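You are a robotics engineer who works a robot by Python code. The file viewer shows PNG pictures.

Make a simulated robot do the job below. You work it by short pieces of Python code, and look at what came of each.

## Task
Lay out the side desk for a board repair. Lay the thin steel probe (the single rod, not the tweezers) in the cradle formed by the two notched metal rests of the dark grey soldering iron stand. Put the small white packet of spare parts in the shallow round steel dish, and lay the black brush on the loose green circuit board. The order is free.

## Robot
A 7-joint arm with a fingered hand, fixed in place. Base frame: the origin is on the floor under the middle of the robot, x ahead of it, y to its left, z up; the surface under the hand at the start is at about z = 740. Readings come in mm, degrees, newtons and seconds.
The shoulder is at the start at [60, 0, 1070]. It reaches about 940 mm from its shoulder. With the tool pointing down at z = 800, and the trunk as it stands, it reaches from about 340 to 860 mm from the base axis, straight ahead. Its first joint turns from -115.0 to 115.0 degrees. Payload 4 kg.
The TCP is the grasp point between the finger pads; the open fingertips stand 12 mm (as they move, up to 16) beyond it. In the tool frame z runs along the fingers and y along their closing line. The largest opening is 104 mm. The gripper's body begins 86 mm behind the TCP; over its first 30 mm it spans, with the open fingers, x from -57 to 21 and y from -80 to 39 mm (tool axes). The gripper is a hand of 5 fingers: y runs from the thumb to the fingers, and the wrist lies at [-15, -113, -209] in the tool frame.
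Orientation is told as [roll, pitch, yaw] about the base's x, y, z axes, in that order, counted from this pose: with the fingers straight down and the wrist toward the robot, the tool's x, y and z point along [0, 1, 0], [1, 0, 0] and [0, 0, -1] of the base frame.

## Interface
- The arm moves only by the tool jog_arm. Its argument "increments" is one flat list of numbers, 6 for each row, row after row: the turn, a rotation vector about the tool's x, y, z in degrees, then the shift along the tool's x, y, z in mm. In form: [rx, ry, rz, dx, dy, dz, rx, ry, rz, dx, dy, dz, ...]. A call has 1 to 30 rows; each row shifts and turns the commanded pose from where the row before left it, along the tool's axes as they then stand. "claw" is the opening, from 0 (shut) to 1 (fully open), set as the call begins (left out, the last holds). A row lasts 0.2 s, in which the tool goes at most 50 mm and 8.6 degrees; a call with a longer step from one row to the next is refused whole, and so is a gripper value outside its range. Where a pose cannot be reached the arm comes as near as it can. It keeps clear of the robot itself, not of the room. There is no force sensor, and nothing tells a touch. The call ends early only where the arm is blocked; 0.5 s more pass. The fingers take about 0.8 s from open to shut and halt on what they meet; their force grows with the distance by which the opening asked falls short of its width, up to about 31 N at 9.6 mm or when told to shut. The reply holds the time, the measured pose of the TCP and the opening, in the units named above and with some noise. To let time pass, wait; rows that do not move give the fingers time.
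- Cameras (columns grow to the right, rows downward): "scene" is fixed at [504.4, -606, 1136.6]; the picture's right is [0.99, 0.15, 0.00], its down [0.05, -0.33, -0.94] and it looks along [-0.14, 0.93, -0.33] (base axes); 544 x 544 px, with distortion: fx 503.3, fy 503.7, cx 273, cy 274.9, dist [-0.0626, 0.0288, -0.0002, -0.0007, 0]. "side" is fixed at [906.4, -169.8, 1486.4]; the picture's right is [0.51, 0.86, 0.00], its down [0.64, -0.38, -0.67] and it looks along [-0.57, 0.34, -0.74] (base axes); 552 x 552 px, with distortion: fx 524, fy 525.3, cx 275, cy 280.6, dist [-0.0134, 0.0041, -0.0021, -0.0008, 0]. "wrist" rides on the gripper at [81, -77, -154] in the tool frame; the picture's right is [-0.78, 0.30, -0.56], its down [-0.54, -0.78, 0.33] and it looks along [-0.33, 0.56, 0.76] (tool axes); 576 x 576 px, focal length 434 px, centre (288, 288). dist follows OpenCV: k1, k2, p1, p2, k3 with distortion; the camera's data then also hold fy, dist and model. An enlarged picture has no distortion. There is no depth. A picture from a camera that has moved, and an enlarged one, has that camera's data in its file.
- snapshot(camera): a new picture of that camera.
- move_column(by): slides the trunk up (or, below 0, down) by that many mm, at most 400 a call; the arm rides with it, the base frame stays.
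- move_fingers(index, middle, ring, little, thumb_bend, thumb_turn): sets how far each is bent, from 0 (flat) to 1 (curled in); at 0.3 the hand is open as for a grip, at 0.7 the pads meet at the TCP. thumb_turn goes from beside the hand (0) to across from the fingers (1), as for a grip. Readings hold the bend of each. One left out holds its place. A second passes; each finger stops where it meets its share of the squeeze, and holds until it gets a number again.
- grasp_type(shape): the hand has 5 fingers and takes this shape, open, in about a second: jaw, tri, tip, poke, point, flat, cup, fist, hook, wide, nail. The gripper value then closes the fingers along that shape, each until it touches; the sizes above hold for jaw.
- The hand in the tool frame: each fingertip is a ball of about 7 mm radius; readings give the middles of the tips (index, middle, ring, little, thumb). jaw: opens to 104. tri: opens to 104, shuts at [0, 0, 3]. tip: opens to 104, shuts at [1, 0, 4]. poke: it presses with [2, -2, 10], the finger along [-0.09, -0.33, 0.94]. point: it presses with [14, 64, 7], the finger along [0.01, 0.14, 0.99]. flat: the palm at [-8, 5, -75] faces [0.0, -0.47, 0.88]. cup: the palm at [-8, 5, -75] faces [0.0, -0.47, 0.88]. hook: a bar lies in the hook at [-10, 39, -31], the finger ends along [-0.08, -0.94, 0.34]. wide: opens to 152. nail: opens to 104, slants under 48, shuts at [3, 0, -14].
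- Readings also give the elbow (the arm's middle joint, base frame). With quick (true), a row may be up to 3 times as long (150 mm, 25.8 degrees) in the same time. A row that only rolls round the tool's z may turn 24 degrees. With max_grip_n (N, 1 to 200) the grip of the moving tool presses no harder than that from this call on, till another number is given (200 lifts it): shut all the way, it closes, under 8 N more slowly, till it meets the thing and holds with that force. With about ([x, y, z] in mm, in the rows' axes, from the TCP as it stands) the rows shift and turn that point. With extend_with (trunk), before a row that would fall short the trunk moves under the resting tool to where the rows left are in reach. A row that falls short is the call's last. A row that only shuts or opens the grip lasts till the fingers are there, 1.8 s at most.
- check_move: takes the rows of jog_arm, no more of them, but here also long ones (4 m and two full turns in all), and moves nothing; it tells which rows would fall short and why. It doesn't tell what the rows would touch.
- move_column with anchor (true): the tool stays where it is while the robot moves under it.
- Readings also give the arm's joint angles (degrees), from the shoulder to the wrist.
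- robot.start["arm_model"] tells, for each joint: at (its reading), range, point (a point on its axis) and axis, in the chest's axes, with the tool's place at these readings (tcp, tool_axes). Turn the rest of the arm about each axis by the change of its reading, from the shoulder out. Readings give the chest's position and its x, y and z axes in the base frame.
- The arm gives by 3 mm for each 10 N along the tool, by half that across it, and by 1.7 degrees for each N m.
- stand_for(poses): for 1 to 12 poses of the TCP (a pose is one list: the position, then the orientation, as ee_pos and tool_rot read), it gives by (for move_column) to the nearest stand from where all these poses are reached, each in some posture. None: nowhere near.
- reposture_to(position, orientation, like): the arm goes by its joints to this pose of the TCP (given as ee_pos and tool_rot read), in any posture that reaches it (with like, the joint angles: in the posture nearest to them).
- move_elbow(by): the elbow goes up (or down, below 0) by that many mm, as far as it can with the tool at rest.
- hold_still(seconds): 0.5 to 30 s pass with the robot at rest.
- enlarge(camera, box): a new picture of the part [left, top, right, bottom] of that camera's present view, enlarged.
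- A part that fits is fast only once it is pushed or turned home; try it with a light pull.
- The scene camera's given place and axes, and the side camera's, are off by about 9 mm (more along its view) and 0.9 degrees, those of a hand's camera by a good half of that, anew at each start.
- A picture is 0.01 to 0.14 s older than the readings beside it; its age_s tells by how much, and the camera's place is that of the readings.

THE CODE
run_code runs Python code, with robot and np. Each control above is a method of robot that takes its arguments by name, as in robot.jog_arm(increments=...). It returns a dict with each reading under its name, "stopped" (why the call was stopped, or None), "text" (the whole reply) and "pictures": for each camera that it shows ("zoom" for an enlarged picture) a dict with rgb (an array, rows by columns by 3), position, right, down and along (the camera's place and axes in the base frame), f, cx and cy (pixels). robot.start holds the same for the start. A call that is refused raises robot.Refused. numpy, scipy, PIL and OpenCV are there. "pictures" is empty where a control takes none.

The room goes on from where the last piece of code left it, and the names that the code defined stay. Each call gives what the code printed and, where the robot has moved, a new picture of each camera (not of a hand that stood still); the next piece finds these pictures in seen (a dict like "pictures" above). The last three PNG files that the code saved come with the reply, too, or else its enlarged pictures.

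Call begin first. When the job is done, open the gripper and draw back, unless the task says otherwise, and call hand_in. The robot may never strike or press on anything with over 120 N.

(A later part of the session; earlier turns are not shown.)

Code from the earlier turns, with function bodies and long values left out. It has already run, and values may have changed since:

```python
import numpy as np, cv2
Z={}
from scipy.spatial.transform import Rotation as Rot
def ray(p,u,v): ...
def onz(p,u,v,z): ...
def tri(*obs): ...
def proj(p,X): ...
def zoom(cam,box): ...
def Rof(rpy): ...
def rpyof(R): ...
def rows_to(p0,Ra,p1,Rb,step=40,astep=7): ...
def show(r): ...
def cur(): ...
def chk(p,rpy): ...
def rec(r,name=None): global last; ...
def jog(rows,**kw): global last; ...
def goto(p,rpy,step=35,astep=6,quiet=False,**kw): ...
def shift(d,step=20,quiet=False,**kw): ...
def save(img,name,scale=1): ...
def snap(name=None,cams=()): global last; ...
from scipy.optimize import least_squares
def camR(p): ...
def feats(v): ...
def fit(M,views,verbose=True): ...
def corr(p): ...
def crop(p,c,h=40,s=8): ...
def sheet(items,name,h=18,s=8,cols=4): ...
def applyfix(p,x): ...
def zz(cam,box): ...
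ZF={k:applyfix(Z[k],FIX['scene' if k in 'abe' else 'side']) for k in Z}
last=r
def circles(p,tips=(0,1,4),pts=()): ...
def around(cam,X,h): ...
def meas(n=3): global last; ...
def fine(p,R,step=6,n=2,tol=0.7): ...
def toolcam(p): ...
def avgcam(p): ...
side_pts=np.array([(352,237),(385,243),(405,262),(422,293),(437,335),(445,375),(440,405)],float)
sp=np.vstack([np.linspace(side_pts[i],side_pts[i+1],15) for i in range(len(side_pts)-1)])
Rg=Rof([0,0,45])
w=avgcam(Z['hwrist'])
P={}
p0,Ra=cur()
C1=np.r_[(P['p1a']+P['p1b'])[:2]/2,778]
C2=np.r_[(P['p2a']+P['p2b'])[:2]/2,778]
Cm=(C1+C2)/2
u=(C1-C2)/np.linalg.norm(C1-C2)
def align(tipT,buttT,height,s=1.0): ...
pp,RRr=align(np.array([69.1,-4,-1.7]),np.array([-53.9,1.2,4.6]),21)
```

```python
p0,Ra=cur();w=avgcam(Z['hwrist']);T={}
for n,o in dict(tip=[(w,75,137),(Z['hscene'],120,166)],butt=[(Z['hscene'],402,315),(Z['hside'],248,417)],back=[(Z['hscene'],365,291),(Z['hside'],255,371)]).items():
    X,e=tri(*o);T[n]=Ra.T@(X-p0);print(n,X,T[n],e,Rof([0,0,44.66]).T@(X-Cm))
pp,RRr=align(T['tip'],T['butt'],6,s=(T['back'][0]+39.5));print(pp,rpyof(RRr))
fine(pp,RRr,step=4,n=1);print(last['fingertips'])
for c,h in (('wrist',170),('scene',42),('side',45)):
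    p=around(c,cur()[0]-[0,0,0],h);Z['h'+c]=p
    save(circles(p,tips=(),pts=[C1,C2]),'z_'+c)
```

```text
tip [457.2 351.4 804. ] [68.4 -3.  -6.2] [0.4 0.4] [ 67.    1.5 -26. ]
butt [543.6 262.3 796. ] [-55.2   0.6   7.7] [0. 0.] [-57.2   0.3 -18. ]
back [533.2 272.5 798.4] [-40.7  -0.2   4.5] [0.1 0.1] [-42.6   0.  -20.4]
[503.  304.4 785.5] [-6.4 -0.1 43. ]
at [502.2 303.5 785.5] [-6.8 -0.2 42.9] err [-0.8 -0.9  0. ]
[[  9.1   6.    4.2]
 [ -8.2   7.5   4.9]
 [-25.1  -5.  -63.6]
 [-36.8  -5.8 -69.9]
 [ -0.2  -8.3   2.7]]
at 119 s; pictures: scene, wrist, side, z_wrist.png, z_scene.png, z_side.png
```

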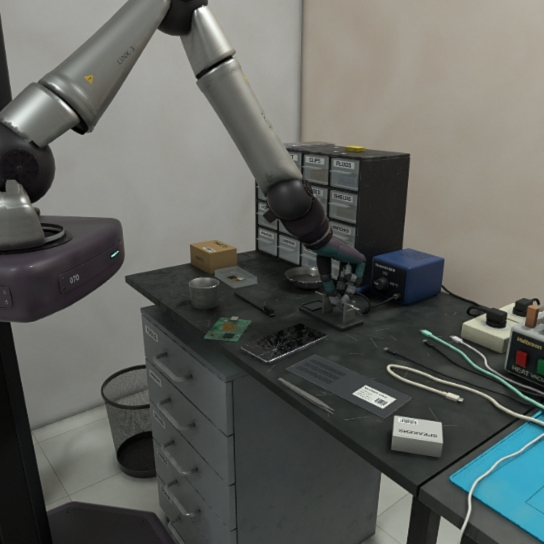

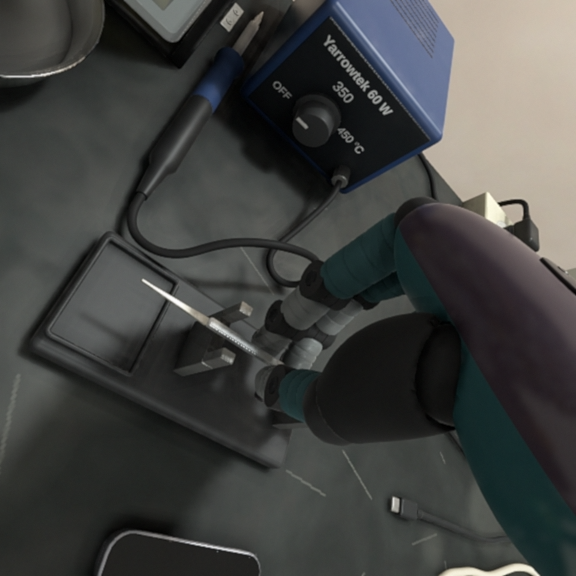

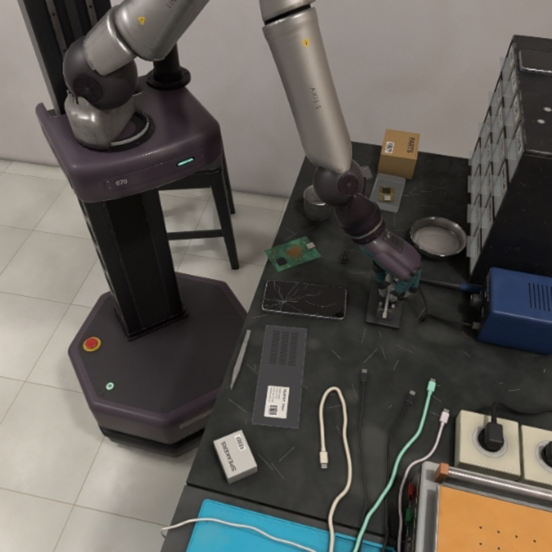

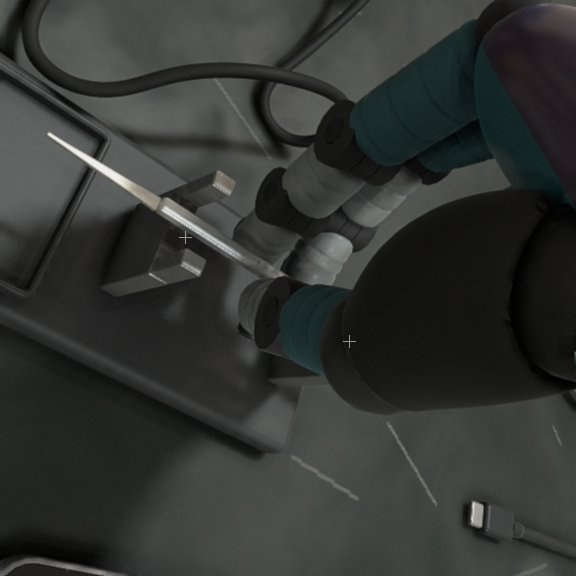

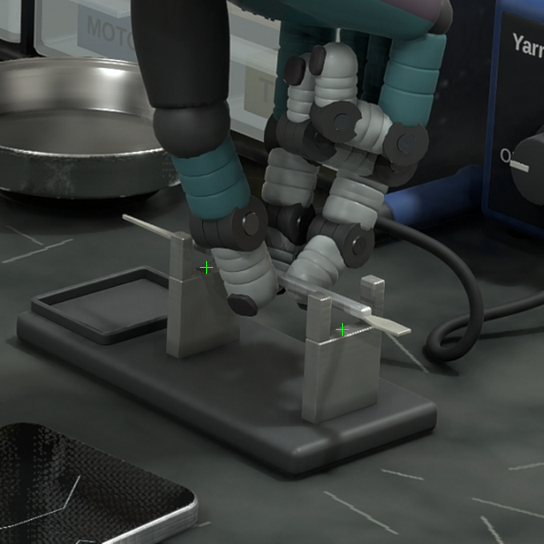

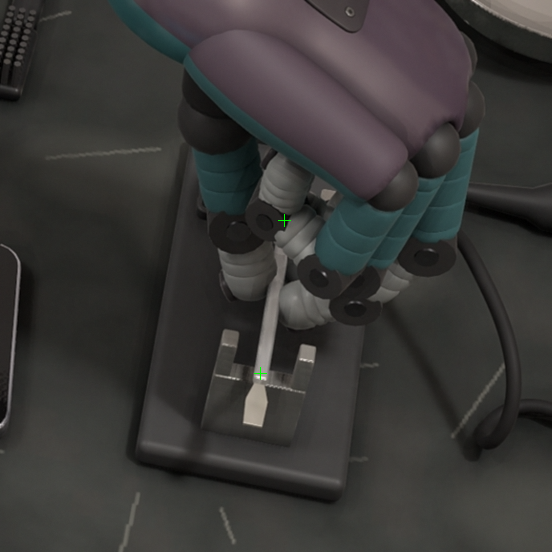

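```python
p0,Ra=cur();w=avgcam(Z['hwrist']);T={}
for n,o in dict(tip=[(w,47,133),(Z['hscene'],123,216)],butt=[(Z['hscene'],403,332),(Z['hside'],253,425)],back=[(Z['hscene'],365,312),(Z['hside'],260,380)]).items():
    X,e=tri(*o);T[n]=Ra.T@(X-p0);print(n,X,T[n],e,Rof([0,0,44.66]).T@(X-Cm))
shift([0.5,0.5,-4.3],step=1.5);print(meas(2))
for c,h in (('wrist',170),('scene',42),('side',45)):
    p=around(c,cur()[0]-[0,0,0],h);Z['h'+c]=p
    save(circles(p,tips=(),pts=[C1,C2]),'z_'+c)
```

```text
tip [454.4 353.3 781.7] [69.  -1.1 -4.4] [0.1 0.1] [70.3  0.8 -3.7]
butt [541.1 263.9 785.7] [-55.1   1.5   6.4] [0.1 0.1] [-54.2  -0.4  -7.7]
back [530.2 274.9 786.6] [-39.9   1.    3.6] [0.1 0.1] [-38.8  -0.4  -8.6]
t 120.0 pos [503.3, 305.3, 781.2] rot [-6.8, -0.1, 42.9] open 0.1 stopped None q [-48.9, 50.2, -19.2, 104.5, -42.3, -15.3, 41.1] elbow [237.5, 203.8, 1292.5]
(array([503.4, 305.5, 781.3]), array([-6.8, -0.2, 42.9]))
at 121 s; pictures: scene, wrist, side, z_wrist.png, z_scene.png, z_side.png
```

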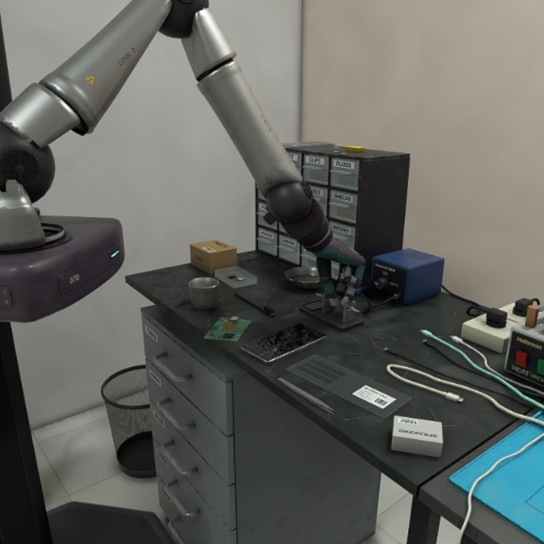

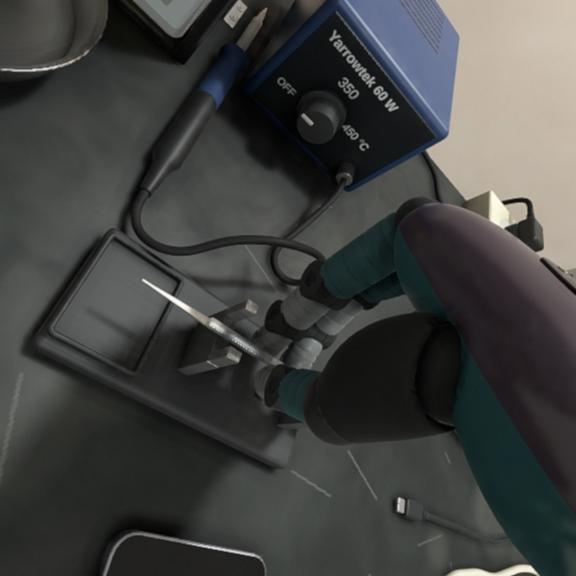

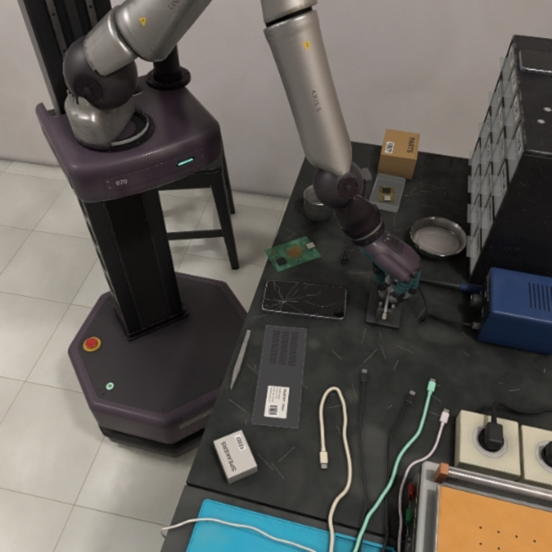

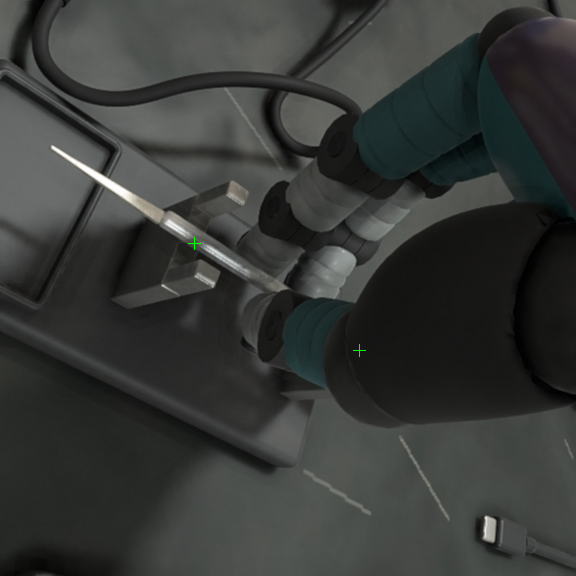

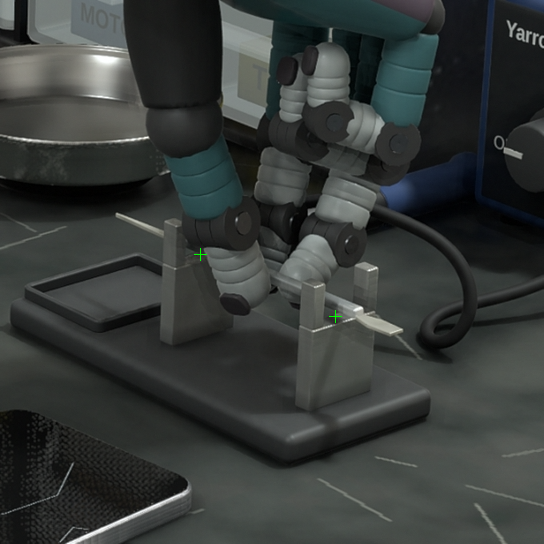

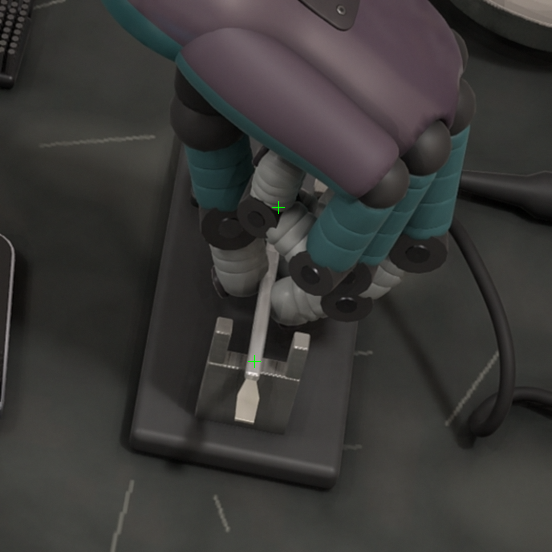

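```python
shift([0,0,-1.2],step=1.2)
r=jog([[0]*6]*4,claw=0.06);print(r['opening'])
r=jog([[0]*6]*4,claw=0.12);meas(1);print(last['opening'],last['fingertips'])
for c,h in (('wrist',170),('scene',42),('side',45)):
    p=around(c,cur()[0]-[0,0,0],h);Z['h'+c]=p
    save(circles(p,tips=(),pts=[C1,C2]),'z_'+c)
```

```text
t 121.6 pos [502.4, 304.8, 780.0] rot [-6.8, -0.1, 42.9] open 0.1 stopped None q [-49.1, 50.6, -19.4, 104.4, -42.0, -15.5, 41.0] elbow [236.5, 205.5, 1293.3]
6.6
13.1 [[  8.2  12.6   4. ]
 [ -9.   13.4   4.1]
 [-24.9  -6.5 -55.4]
 [-36.   -9.1 -61.1]
 [  0.1 -14.2   3. ]]
at 125 s; pictures: scene, wrist, side, z_wrist.png, z_scene.png, z_side.png
```

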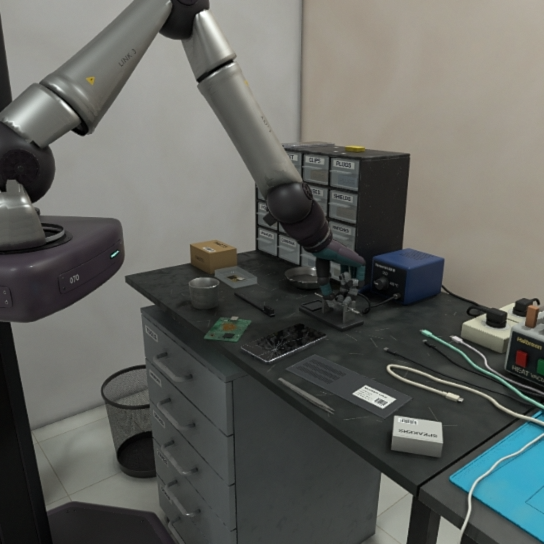

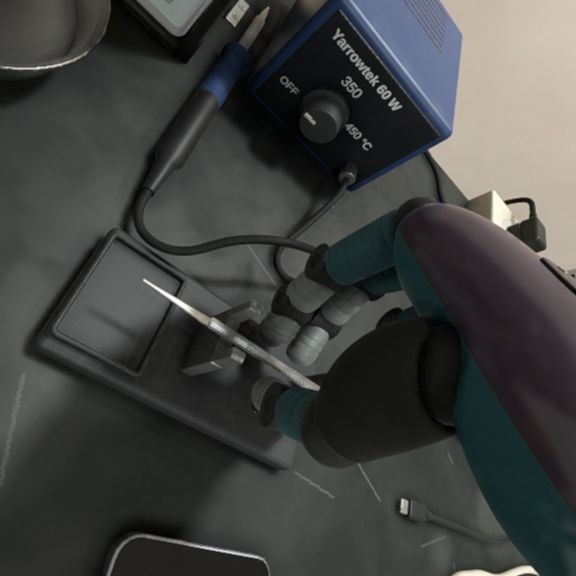

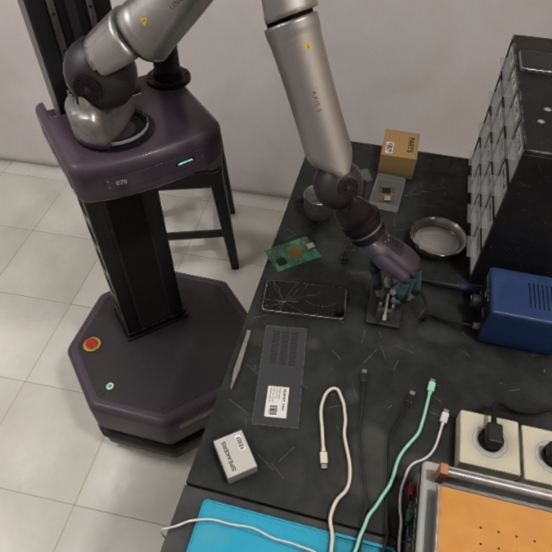

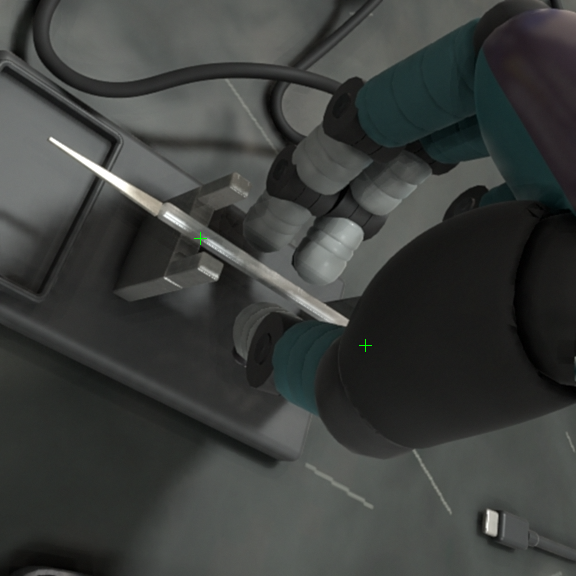

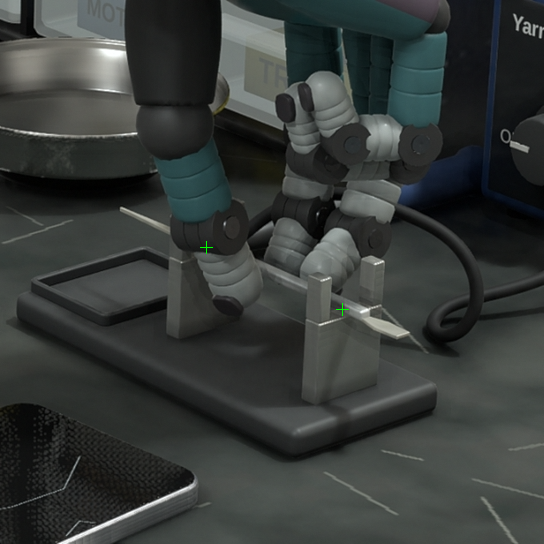

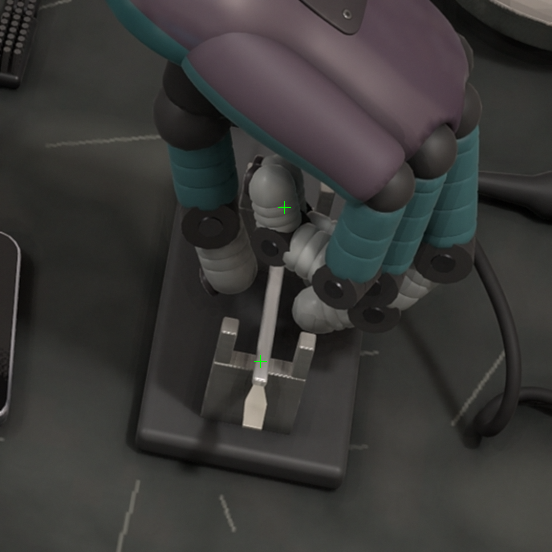

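```python
shift([0,0,30],step=5);shift([0,0,50],step=15)
save(around('scene',Cm,40)['rgb'],'a')
goto([410,350,870],[0,0,45],step=20);meas()
v=snap('d1');D1=avgcam(corr(v['pic']))
D2=around('scene',[420,470,750],45);D3=around('side',[420,470,750],50)
save(D2['rgb'],'b');save(D3['rgb'],'c')
```

```text
t 126.8 pos [501.7, 304.9, 810.1] rot [-6.7, 0.1, 42.8] open 13.1 stopped None q [-45.5, 45.1, -15.0, 105.3, -46.6, -10.9, 42.1] elbow [231.4, 177.5, 1315.7]
t 128.1 pos [502.2, 305.1, 859.9] rot [-6.7, -0.3, 42.8] open 13.1 stopped None q [-34.6, 37.0, -1.2, 105.9, -53.8, -1.0, 42.9] elbow [234.7, 119.6, 1352.3]
t 129.8 pos [410.4, 349.3, 869.7] rot [0.2, 0.0, 44.7] open 13.1 stopped None q [-44.5, 31.2, -2.5, 114.3, -46.8, -3.7, 45.6] elbow [190.1, 128.3, 1371.2]
at 132 s; pictures: scene, wrist, side, a.png, b.png, c.png
```

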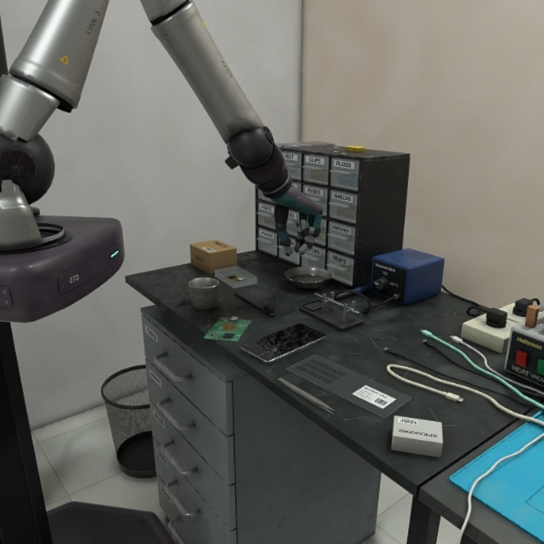

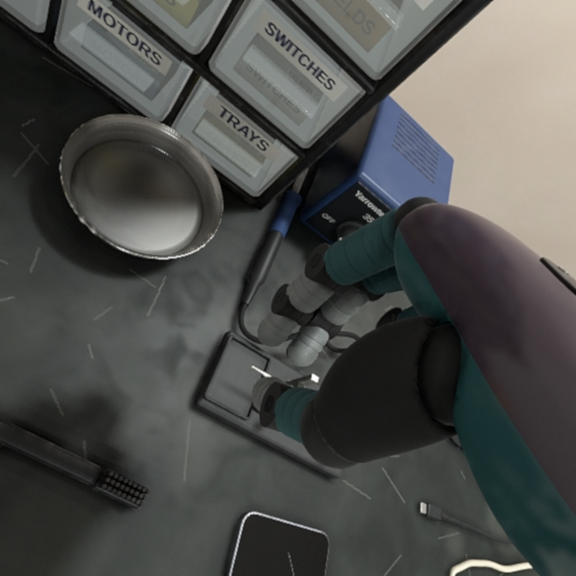

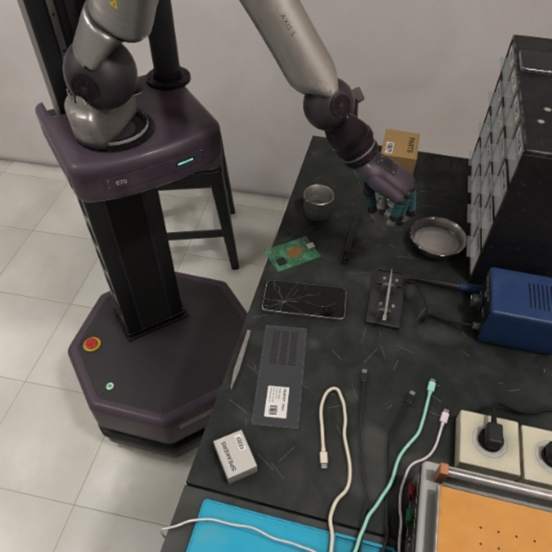

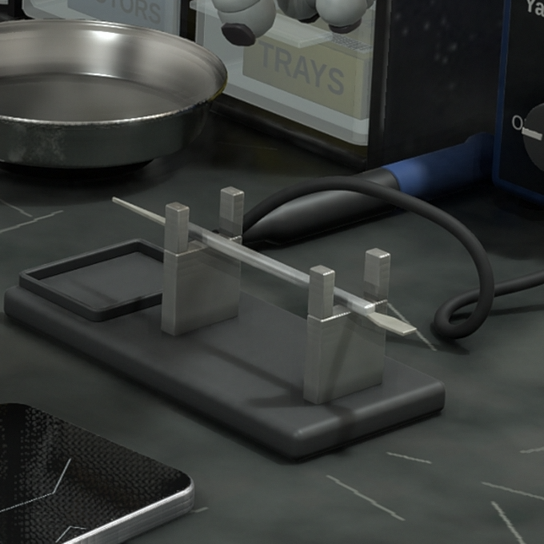

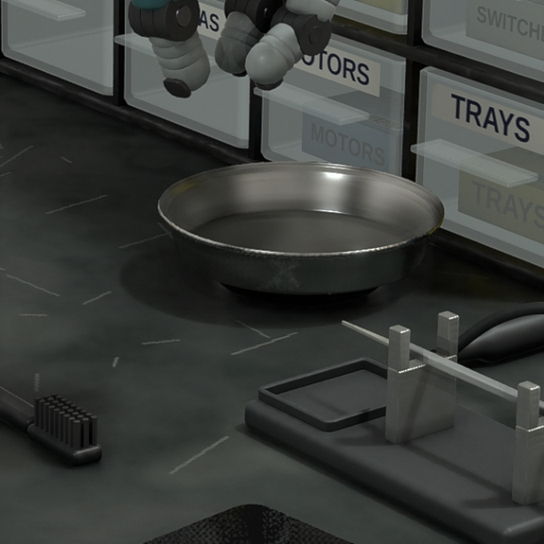

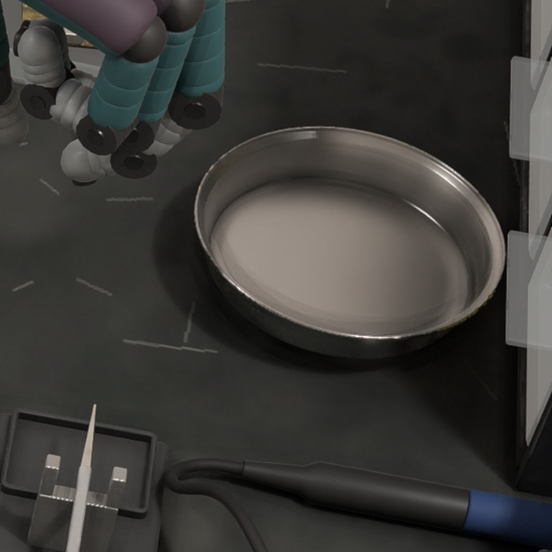

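```python
def fitcirc(obs,x0):
    def res(x):
        out=[]
        th=np.linspace(0,2*np.pi,1440)
        Pts=np.c_[x[0]+x[3]*np.cos(th),x[1]+x[3]*np.sin(th),np.full_like(th,x[2])]
        for p,uvs in obs:
            for uv in uvs:
                X=onz(p,*uv,x[2]);o,d=ray(p,*uv)
                rad=(X-x[:3])[:2];n=rad/np.linalg.norm(rad)
                sl=(d[:2]@n)/abs(d[2])
                out.append((np.linalg.norm(rad)-x[3])/np.sqrt(1+sl*sl))
        return out
    o=least_squares(res,x0);return o.x,np.round(o.fun,1)
print(fitcirc([(D2,[(158,205),(444,212),(300,164),(300,256),(200,238),(400,245),(220,171),(390,177)]),(D3,[(195,210),(506,255),(320,127),(385,337),(240,290),(230,150),(450,170),(470,312)]),(D1,[(60,170),(120,114),(222,205),(160,259),(90,228),(190,145)])],[430,460,765,55]))
print(fitcirc([(D2,[(300,210),(230,213),(370,219)]),(D3,[(320,178),(260,186),(410,201),(212,235),(470,270),(440,225)])],[430,460,750,45]))
print('handle',tri((D2,412,145),(D3,508,231)),tri((D2,506,188),(D3,506,343)),tri((D2,254,92),(D3,511,57)))
print('cab corner',onz(D1,262,208,741), onz(D1,0,15,741))
print('probe tip',tri((D2,342,321),(D3,95,404)))
```

```text
(array([427.5, 493.2, 769.4,  54.4]), array([-0.2,  1. , -0.3,  0.1, -0.5, -0. , -0.9, -0.2,  0.5,  0.5,  0.1, -0.5,  0.1,  0.4, -0.5, -0.8,  0.1,  0.9,  0.2,  0. , -0.5, -0.9]))
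(array([428.8, 492.8, 752.8,  46.6]), array([-0.3,  0.7, -0.2, -0.4,  0.1,  0.3, -0. ,  0.2, -0.3]))
handle (array([468.2, 524.5, 787.1]), array([0.2, 0.2])) (array([505.7, 488.4, 783.5]), array([0., 0.])) (array([399.1, 594.4, 784.4]), array([0.7, 0.7]))
cab corner [538.7 483.5 741. ] [373. 645. 741.]
probe tip (array([453.6, 353.5, 778. ]), array([0.2, 0.2]))
at 132 s; pictures: none, as the robot has not moved
```

```python
print(chk([613,-59,860],[12,0,83.3]))
print(chk([425,490,860],[12,0,-20]))
print(robot.stand_for(poses=[[613,-59,762,12,0,83.3],[425,490,772,12,0,-20],[425,490,850,12,0,-20]])['text'])
goto([560,60,880],[5,0,60],step=30)
print(chk([613,-59,762],[12,0,83.3]))
```

```text
every row is in reach
fingertips at the last pose, as now bent (base frame): [[608.0, -45.0, 860.0], [624.0, -47.0, 856.0], [650.0, -70.0, 911.0], [662.0, -73.0, 914.0], [613.0, -72.0, 859.0]]
every row is in reach
fingertips at the last pose, as now bent (base frame): [[440.0, 494.0, 859.0], [435.0, 478.0, 856.0], [406.0, 459.0, 910.0], [400.0, 448.0, 914.0], [412.0, 495.0, 858.0]]
by: 0.0
t 134.7 pos [559.3, 58.9, 882.2] rot [4.9, 0.0, 60.2] open 13.1 stopped None q [52.8, 73.3, 78.0, 94.6, -50.2, 45.9, -32.1] elbow [262.6, -267.3, 1168.4]
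every row is in reach
fingertips at the last pose, as now bent (base frame): [[608.0, -44.0, 760.0], [625.0, -46.0, 756.0], [650.0, -69.0, 810.0], [662.0, -72.0, 814.0], [613.0, -71.0, 759.0]]
at 135 s; pictures: scene, wrist, side
```

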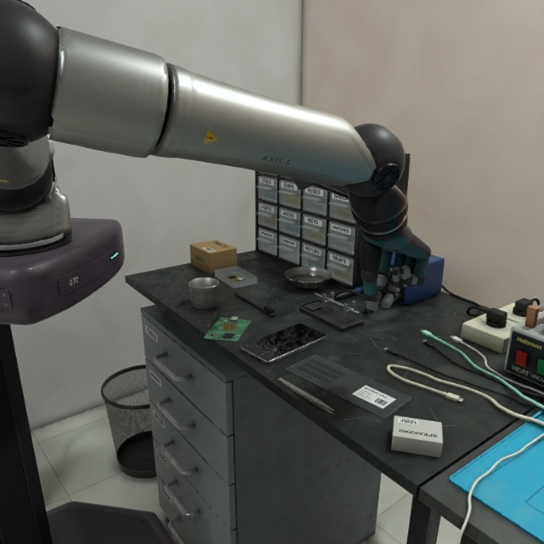

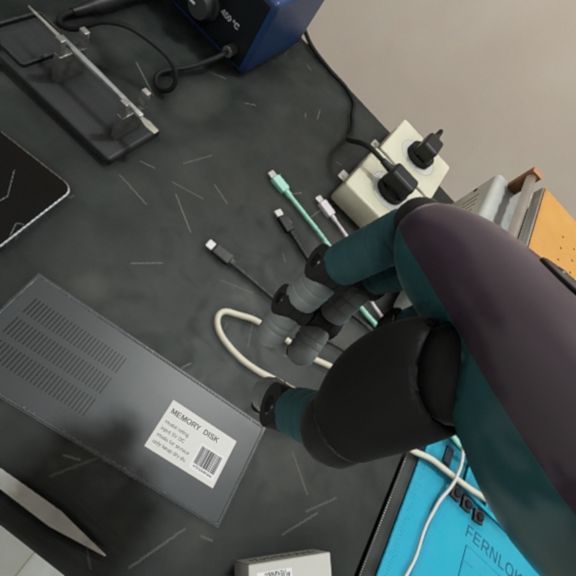

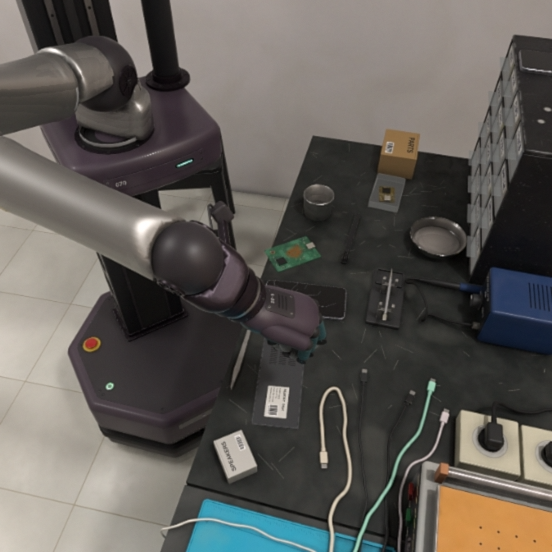

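```python
r=robot.move_elbow(by=100);last=r;show(r)
goto([608,-50,830],[12,0,83.3],step=25,astep=4,claw=0.62);meas()
BX=np.array([[581.5,-77,764.7],[640.4,-83.9,764.7],[645.3,-41.3,764.7],[586.3,-34.5,764.7]]);Bc=BX.mean(0);print(Bc)
for c,h in (('wrist',150),('scene',50),('side',55)):
    p=around(c,Bc+[0,0,15],h);Z['h'+c]=p
    save(circles(p,pts=list(BX)),'z_'+c)
```

```text
t 136.2 pos [559.1, 59.1, 883.6] rot [4.9, 0.0, 60.2] open 13.1 stopped None q [44.1, 55.4, 55.8, 94.7, -12.1, 35.3, -58.0] elbow [265.1, -200.3, 1269.4]
t 138.9 pos [611.0, -46.8, 829.3] rot [12.0, 0.0, 83.5] open 63.6 stopped None q [38.3, 76.5, 54.2, 56.2, -16.9, 75.2, -84.3] elbow [327.1, -213.0, 1151.3]
[613.4 -59.2 764.7]
at 140 s; pictures: scene, wrist, side, z_wrist.png, z_scene.png, z_side.png
```

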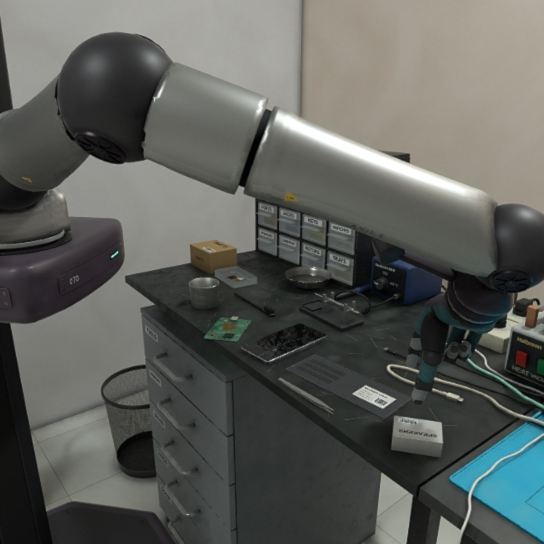

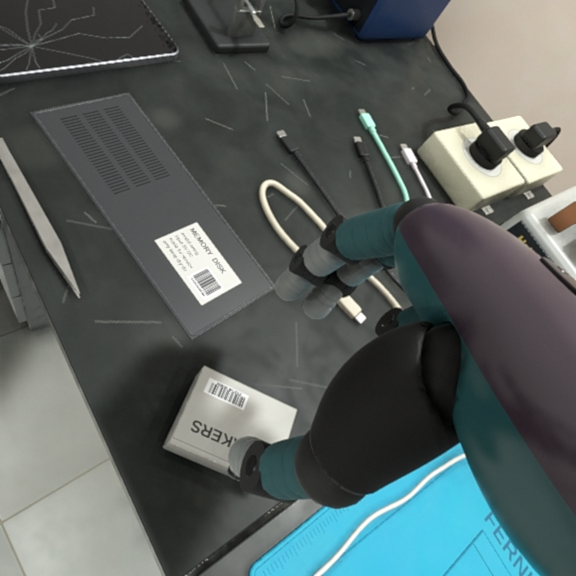

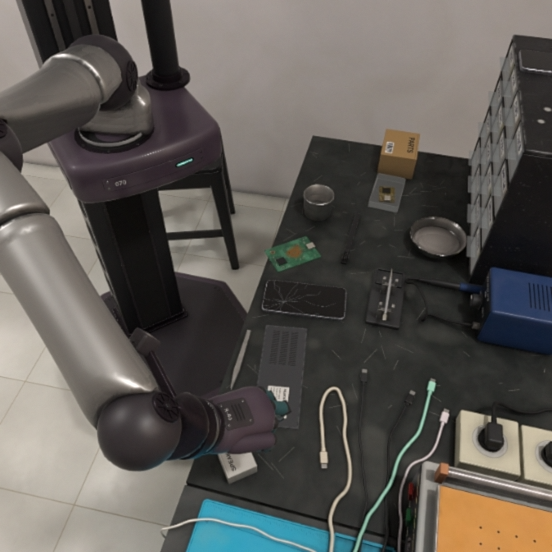

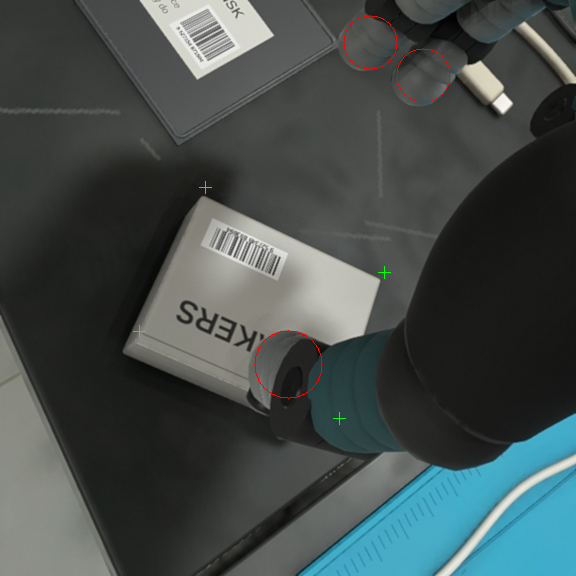

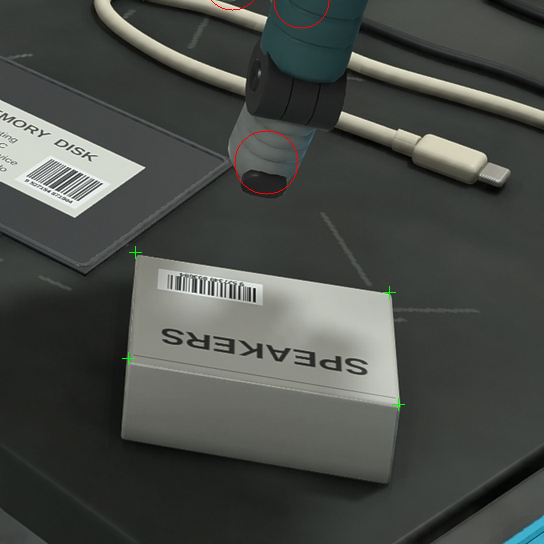

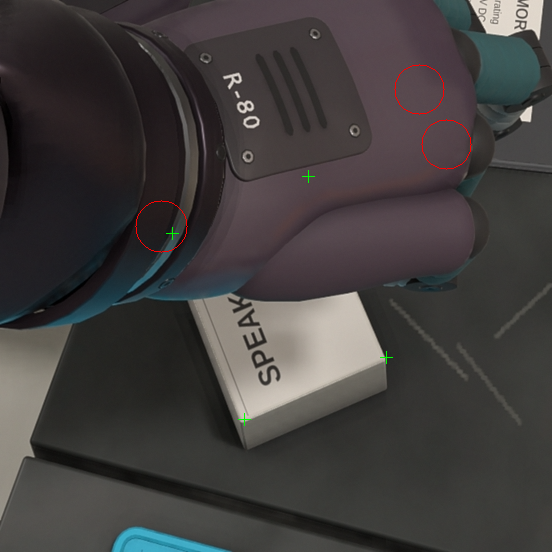

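```python
Rg=Rof([12,0,83.3]);Pg=np.array([614.1,-59.3,759.0])
fine(Pg+[0,0,25],Rg,step=12,n=1)
fine(Pg,Rg,step=6,n=2);show(last);print(last['fingertips'])
for c,h in (('wrist',150),('scene',50),('side',55)):
    p=around(c,Bc+[0,0,0],h);Z['h'+c]=p
    save(circles(p,pts=list(BX)),'z_'+c)
```

```text
at [613.3 -62.8 783.6] [12.2 -0.1 83. ] err [-0.8 -3.5 -0.4]
at [613.8 -58.5 759.2] [11.6  0.3 83.5] err [-0.3  0.8  0.2]
t 148.0 pos [613.8 -58.5 759.2] rot [11.6  0.3 83.5] open 63.6 stopped None q [36.6, 83.8, 51.5, 51.3, -18.5, 72.7, -89.1] elbow [341.6, -208.5, 1107.9]
[[  8.2  38.5   4.2]
 [ -8.8  39.1   3.4]
 [-24.9  -6.5 -55.4]
 [-36.   -9.1 -61.1]
 [  0.5 -40.1   3.7]]
at 148 s; pictures: scene, wrist, side, z_wrist.png, z_scene.png, z_side.png
```

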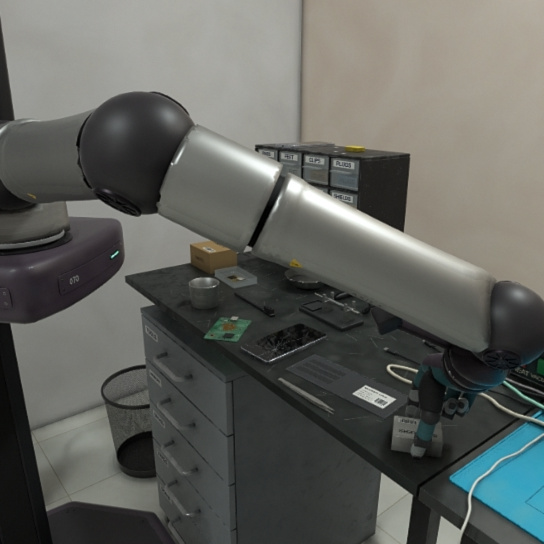

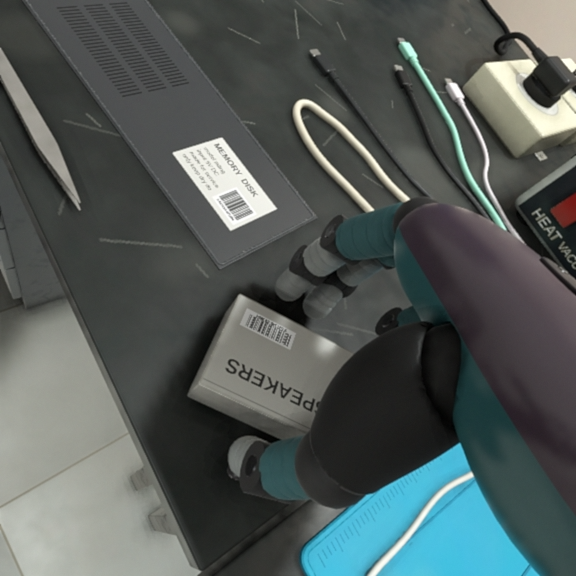

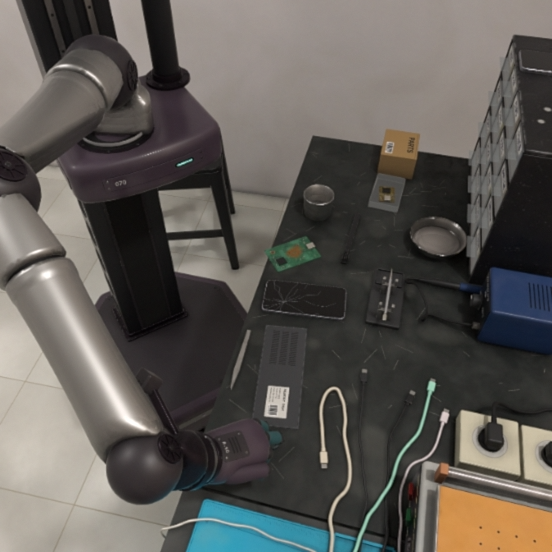

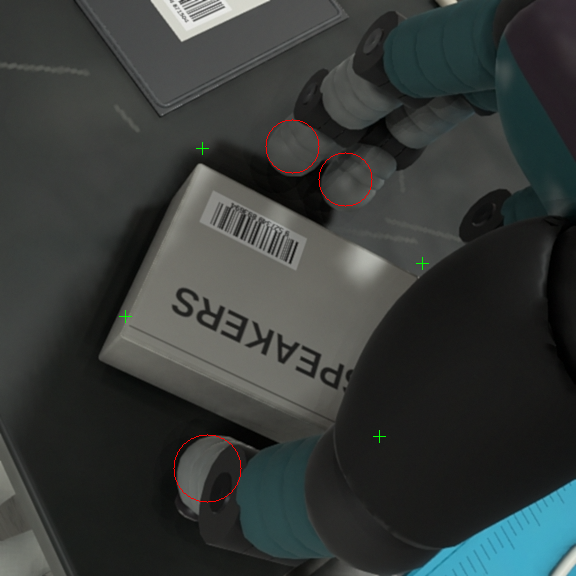

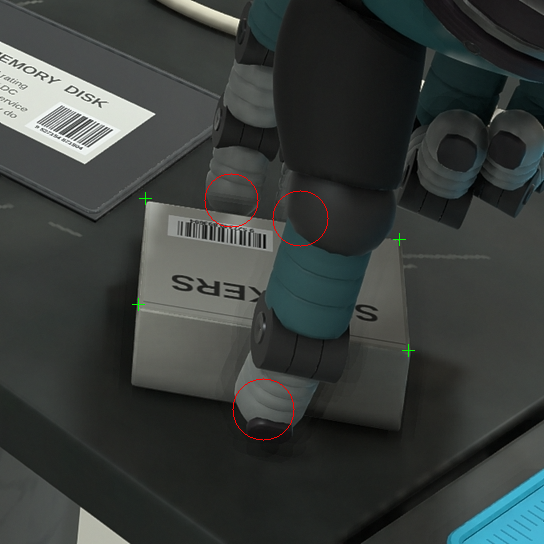

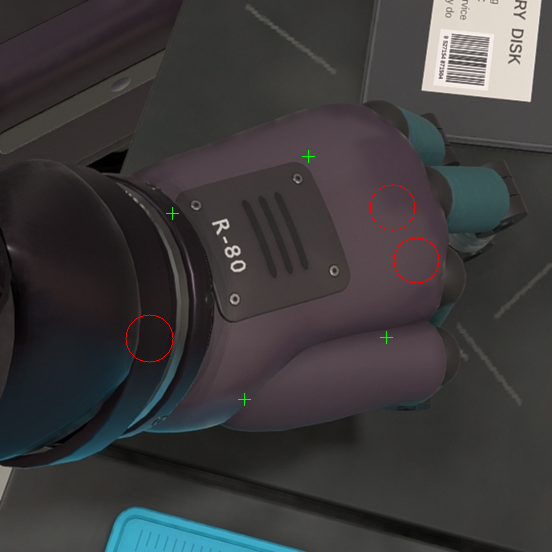

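```python
jog([[0,0,0,0,-1.5,0.8]]);print(meas(2))
r=jog([[0]*6]*2,claw=0.48,max_grip_n=7)
r=jog([[0]*6]*6,claw=0.3,max_grip_n=7);meas(2);print(last['opening'],last['fingertips'])
Pgrasp,Rgrasp=cur();print(Pgrasp,rpyof(Rgrasp))
A=around('wrist',Bc,150);save(A['rgb'],'a')
shift([0,0,20],step=4);meas(2);print(last['opening'],last['fingertips'])
save(zz('wrist',[int(288-(A['cx']+.5)*433.8/A['f']+.5),int(288-(A['cy']+.5)*433.8/A['f']+.5),int(288-(A['cx']+.5)*433.8/A['f']+.5)+300,int(288-(A['cy']+.5)*433.8/A['f']+.5)+300])['rgb'],'b')
save(around('scene',Bc+[0,0,10],50)['rgb'],'c')
```

```text
(array([613. , -61. , 755.5]), array([11.6,  0.3, 83.5]))
39.9 [[  8.8  26.5   4.1]
 [ -9.4  27.5   3.8]
 [-24.7  -5.8 -65.2]
 [-37.3  -6.  -70.3]
 [  0.2 -28.4   3.2]]
[613.  -61.  755.5] [11.6  0.3 83.5]
t 154.7 pos [615.2, -60.1, 776.7] rot [11.5, 0.4, 83.5] open 39.9 stopped None q [37.1, 81.8, 51.8, 52.4, -17.9, 73.4, -88.2] elbow [336.3, -209.9, 1119.5]
39.9 [[  8.8  26.5   4.1]
 [ -9.4  27.5   3.8]
 [-24.6  -5.3 -65.2]
 [-37.3  -6.  -70.3]
 [  0.2 -28.4   3.2]]
at 156 s; pictures: scene, wrist, side, a.png, b.png, c.png
```

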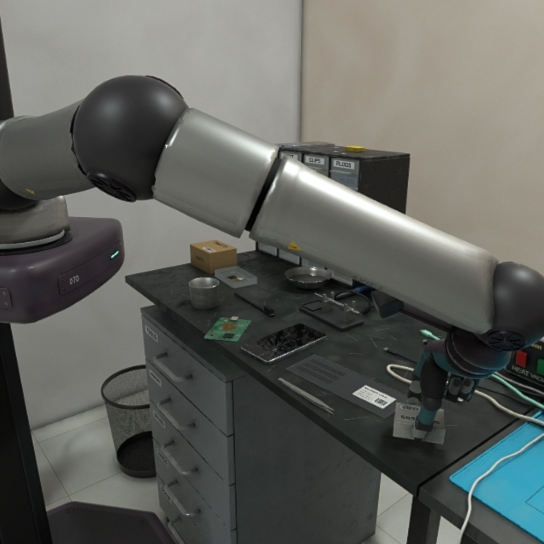

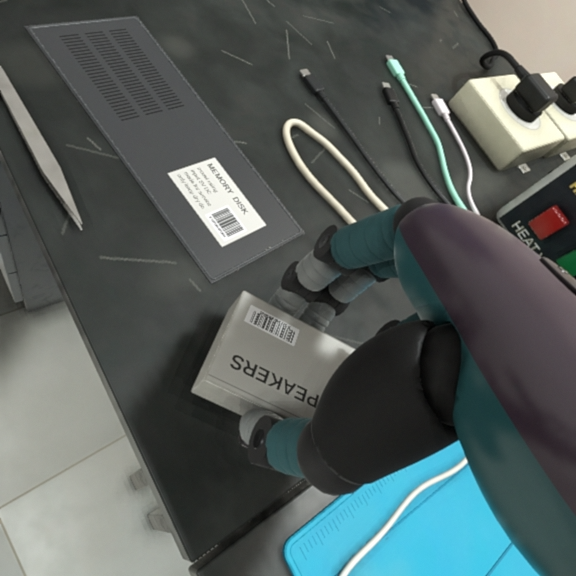

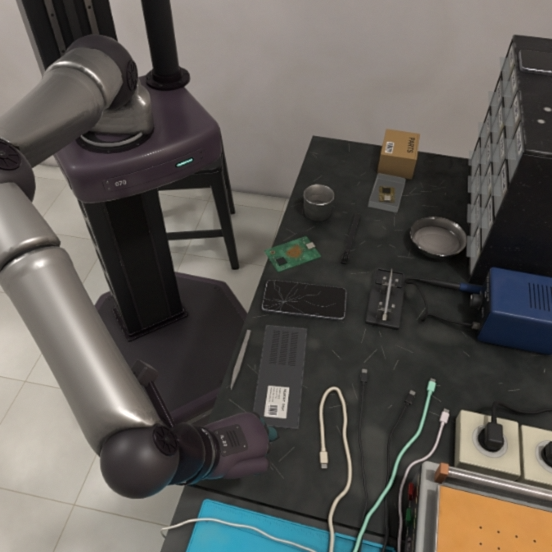

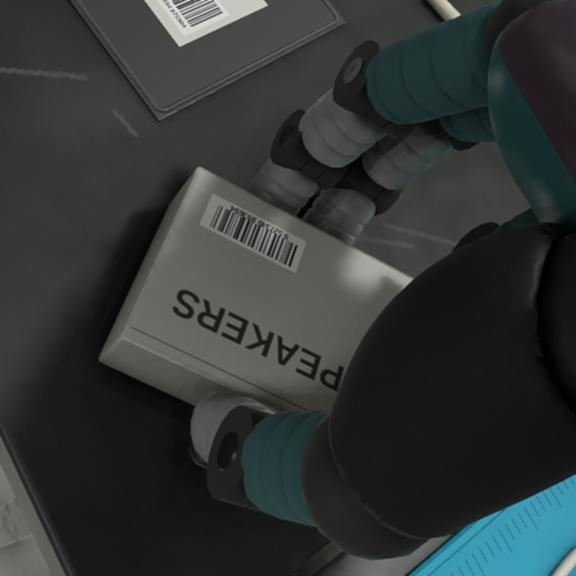

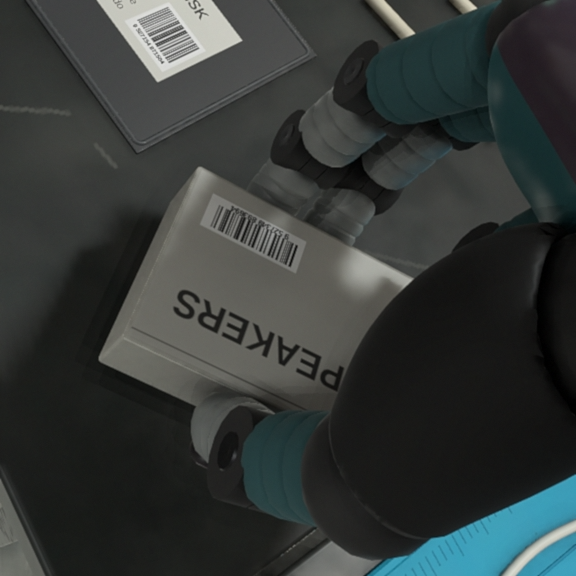

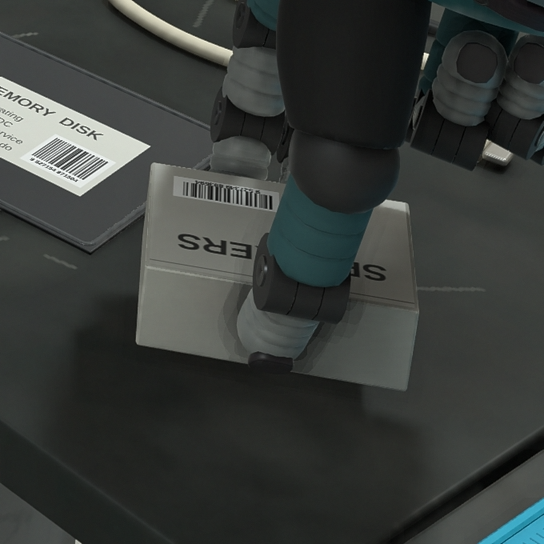

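```python
goto([610,-50,870],[11.6,0.3,83.5],step=15)
goto([530,130,880],[11.6,0.3,35],step=20,astep=4)
goto([400,330,880],[11.6,0.3,-5],step=20,astep=4)
goto([385,440,850],[11.6,0.3,-20],step=15,astep=4);meas(2);print(last['opening'])
for c,h in (('scene',70),('side',70)):
    p=around(c,[410,470,820],h);Z['h'+c]=p
    save(p['rgb'],'z_'+c)
```

```text
t 157.5 pos [609.2, -51.0, 868.9] rot [11.6, 0.3, 83.4] open 39.9 stopped None q [39.2, 72.4, 55.5, 57.2, -15.9, 77.6, -82.8] elbow [320.0, -213.5, 1172.9]
t 160.6 pos [529.8, 132.4, 882.2] rot [11.6, 0.0, 35.2] open 38.9 stopped None q [33.7, 43.7, 46.8, 108.7, -1.2, 12.6, -33.3] elbow [263.2, -135.4, 1322.0]
t 164.6 pos [398.9, 328.1, 879.9] rot [11.3, 0.7, -5.1] open 38.5 stopped None q [-100.7, 48.1, -61.8, 118.5, 69.9, 13.8, 2.8] elbow [11.6, 257.7, 1302.9]
t 168.6 pos [382.8, 439.7, 849.9] rot [11.8, 0.3, -20.0] open 38.5 stopped None q [-90.0, 49.5, -34.4, 96.4, -22.9, 29.3, 111.8] elbow [58.7, 262.7, 1295.4]
38.4
at 170 s; pictures: scene, wrist, side, z_scene.png, z_side.png
```

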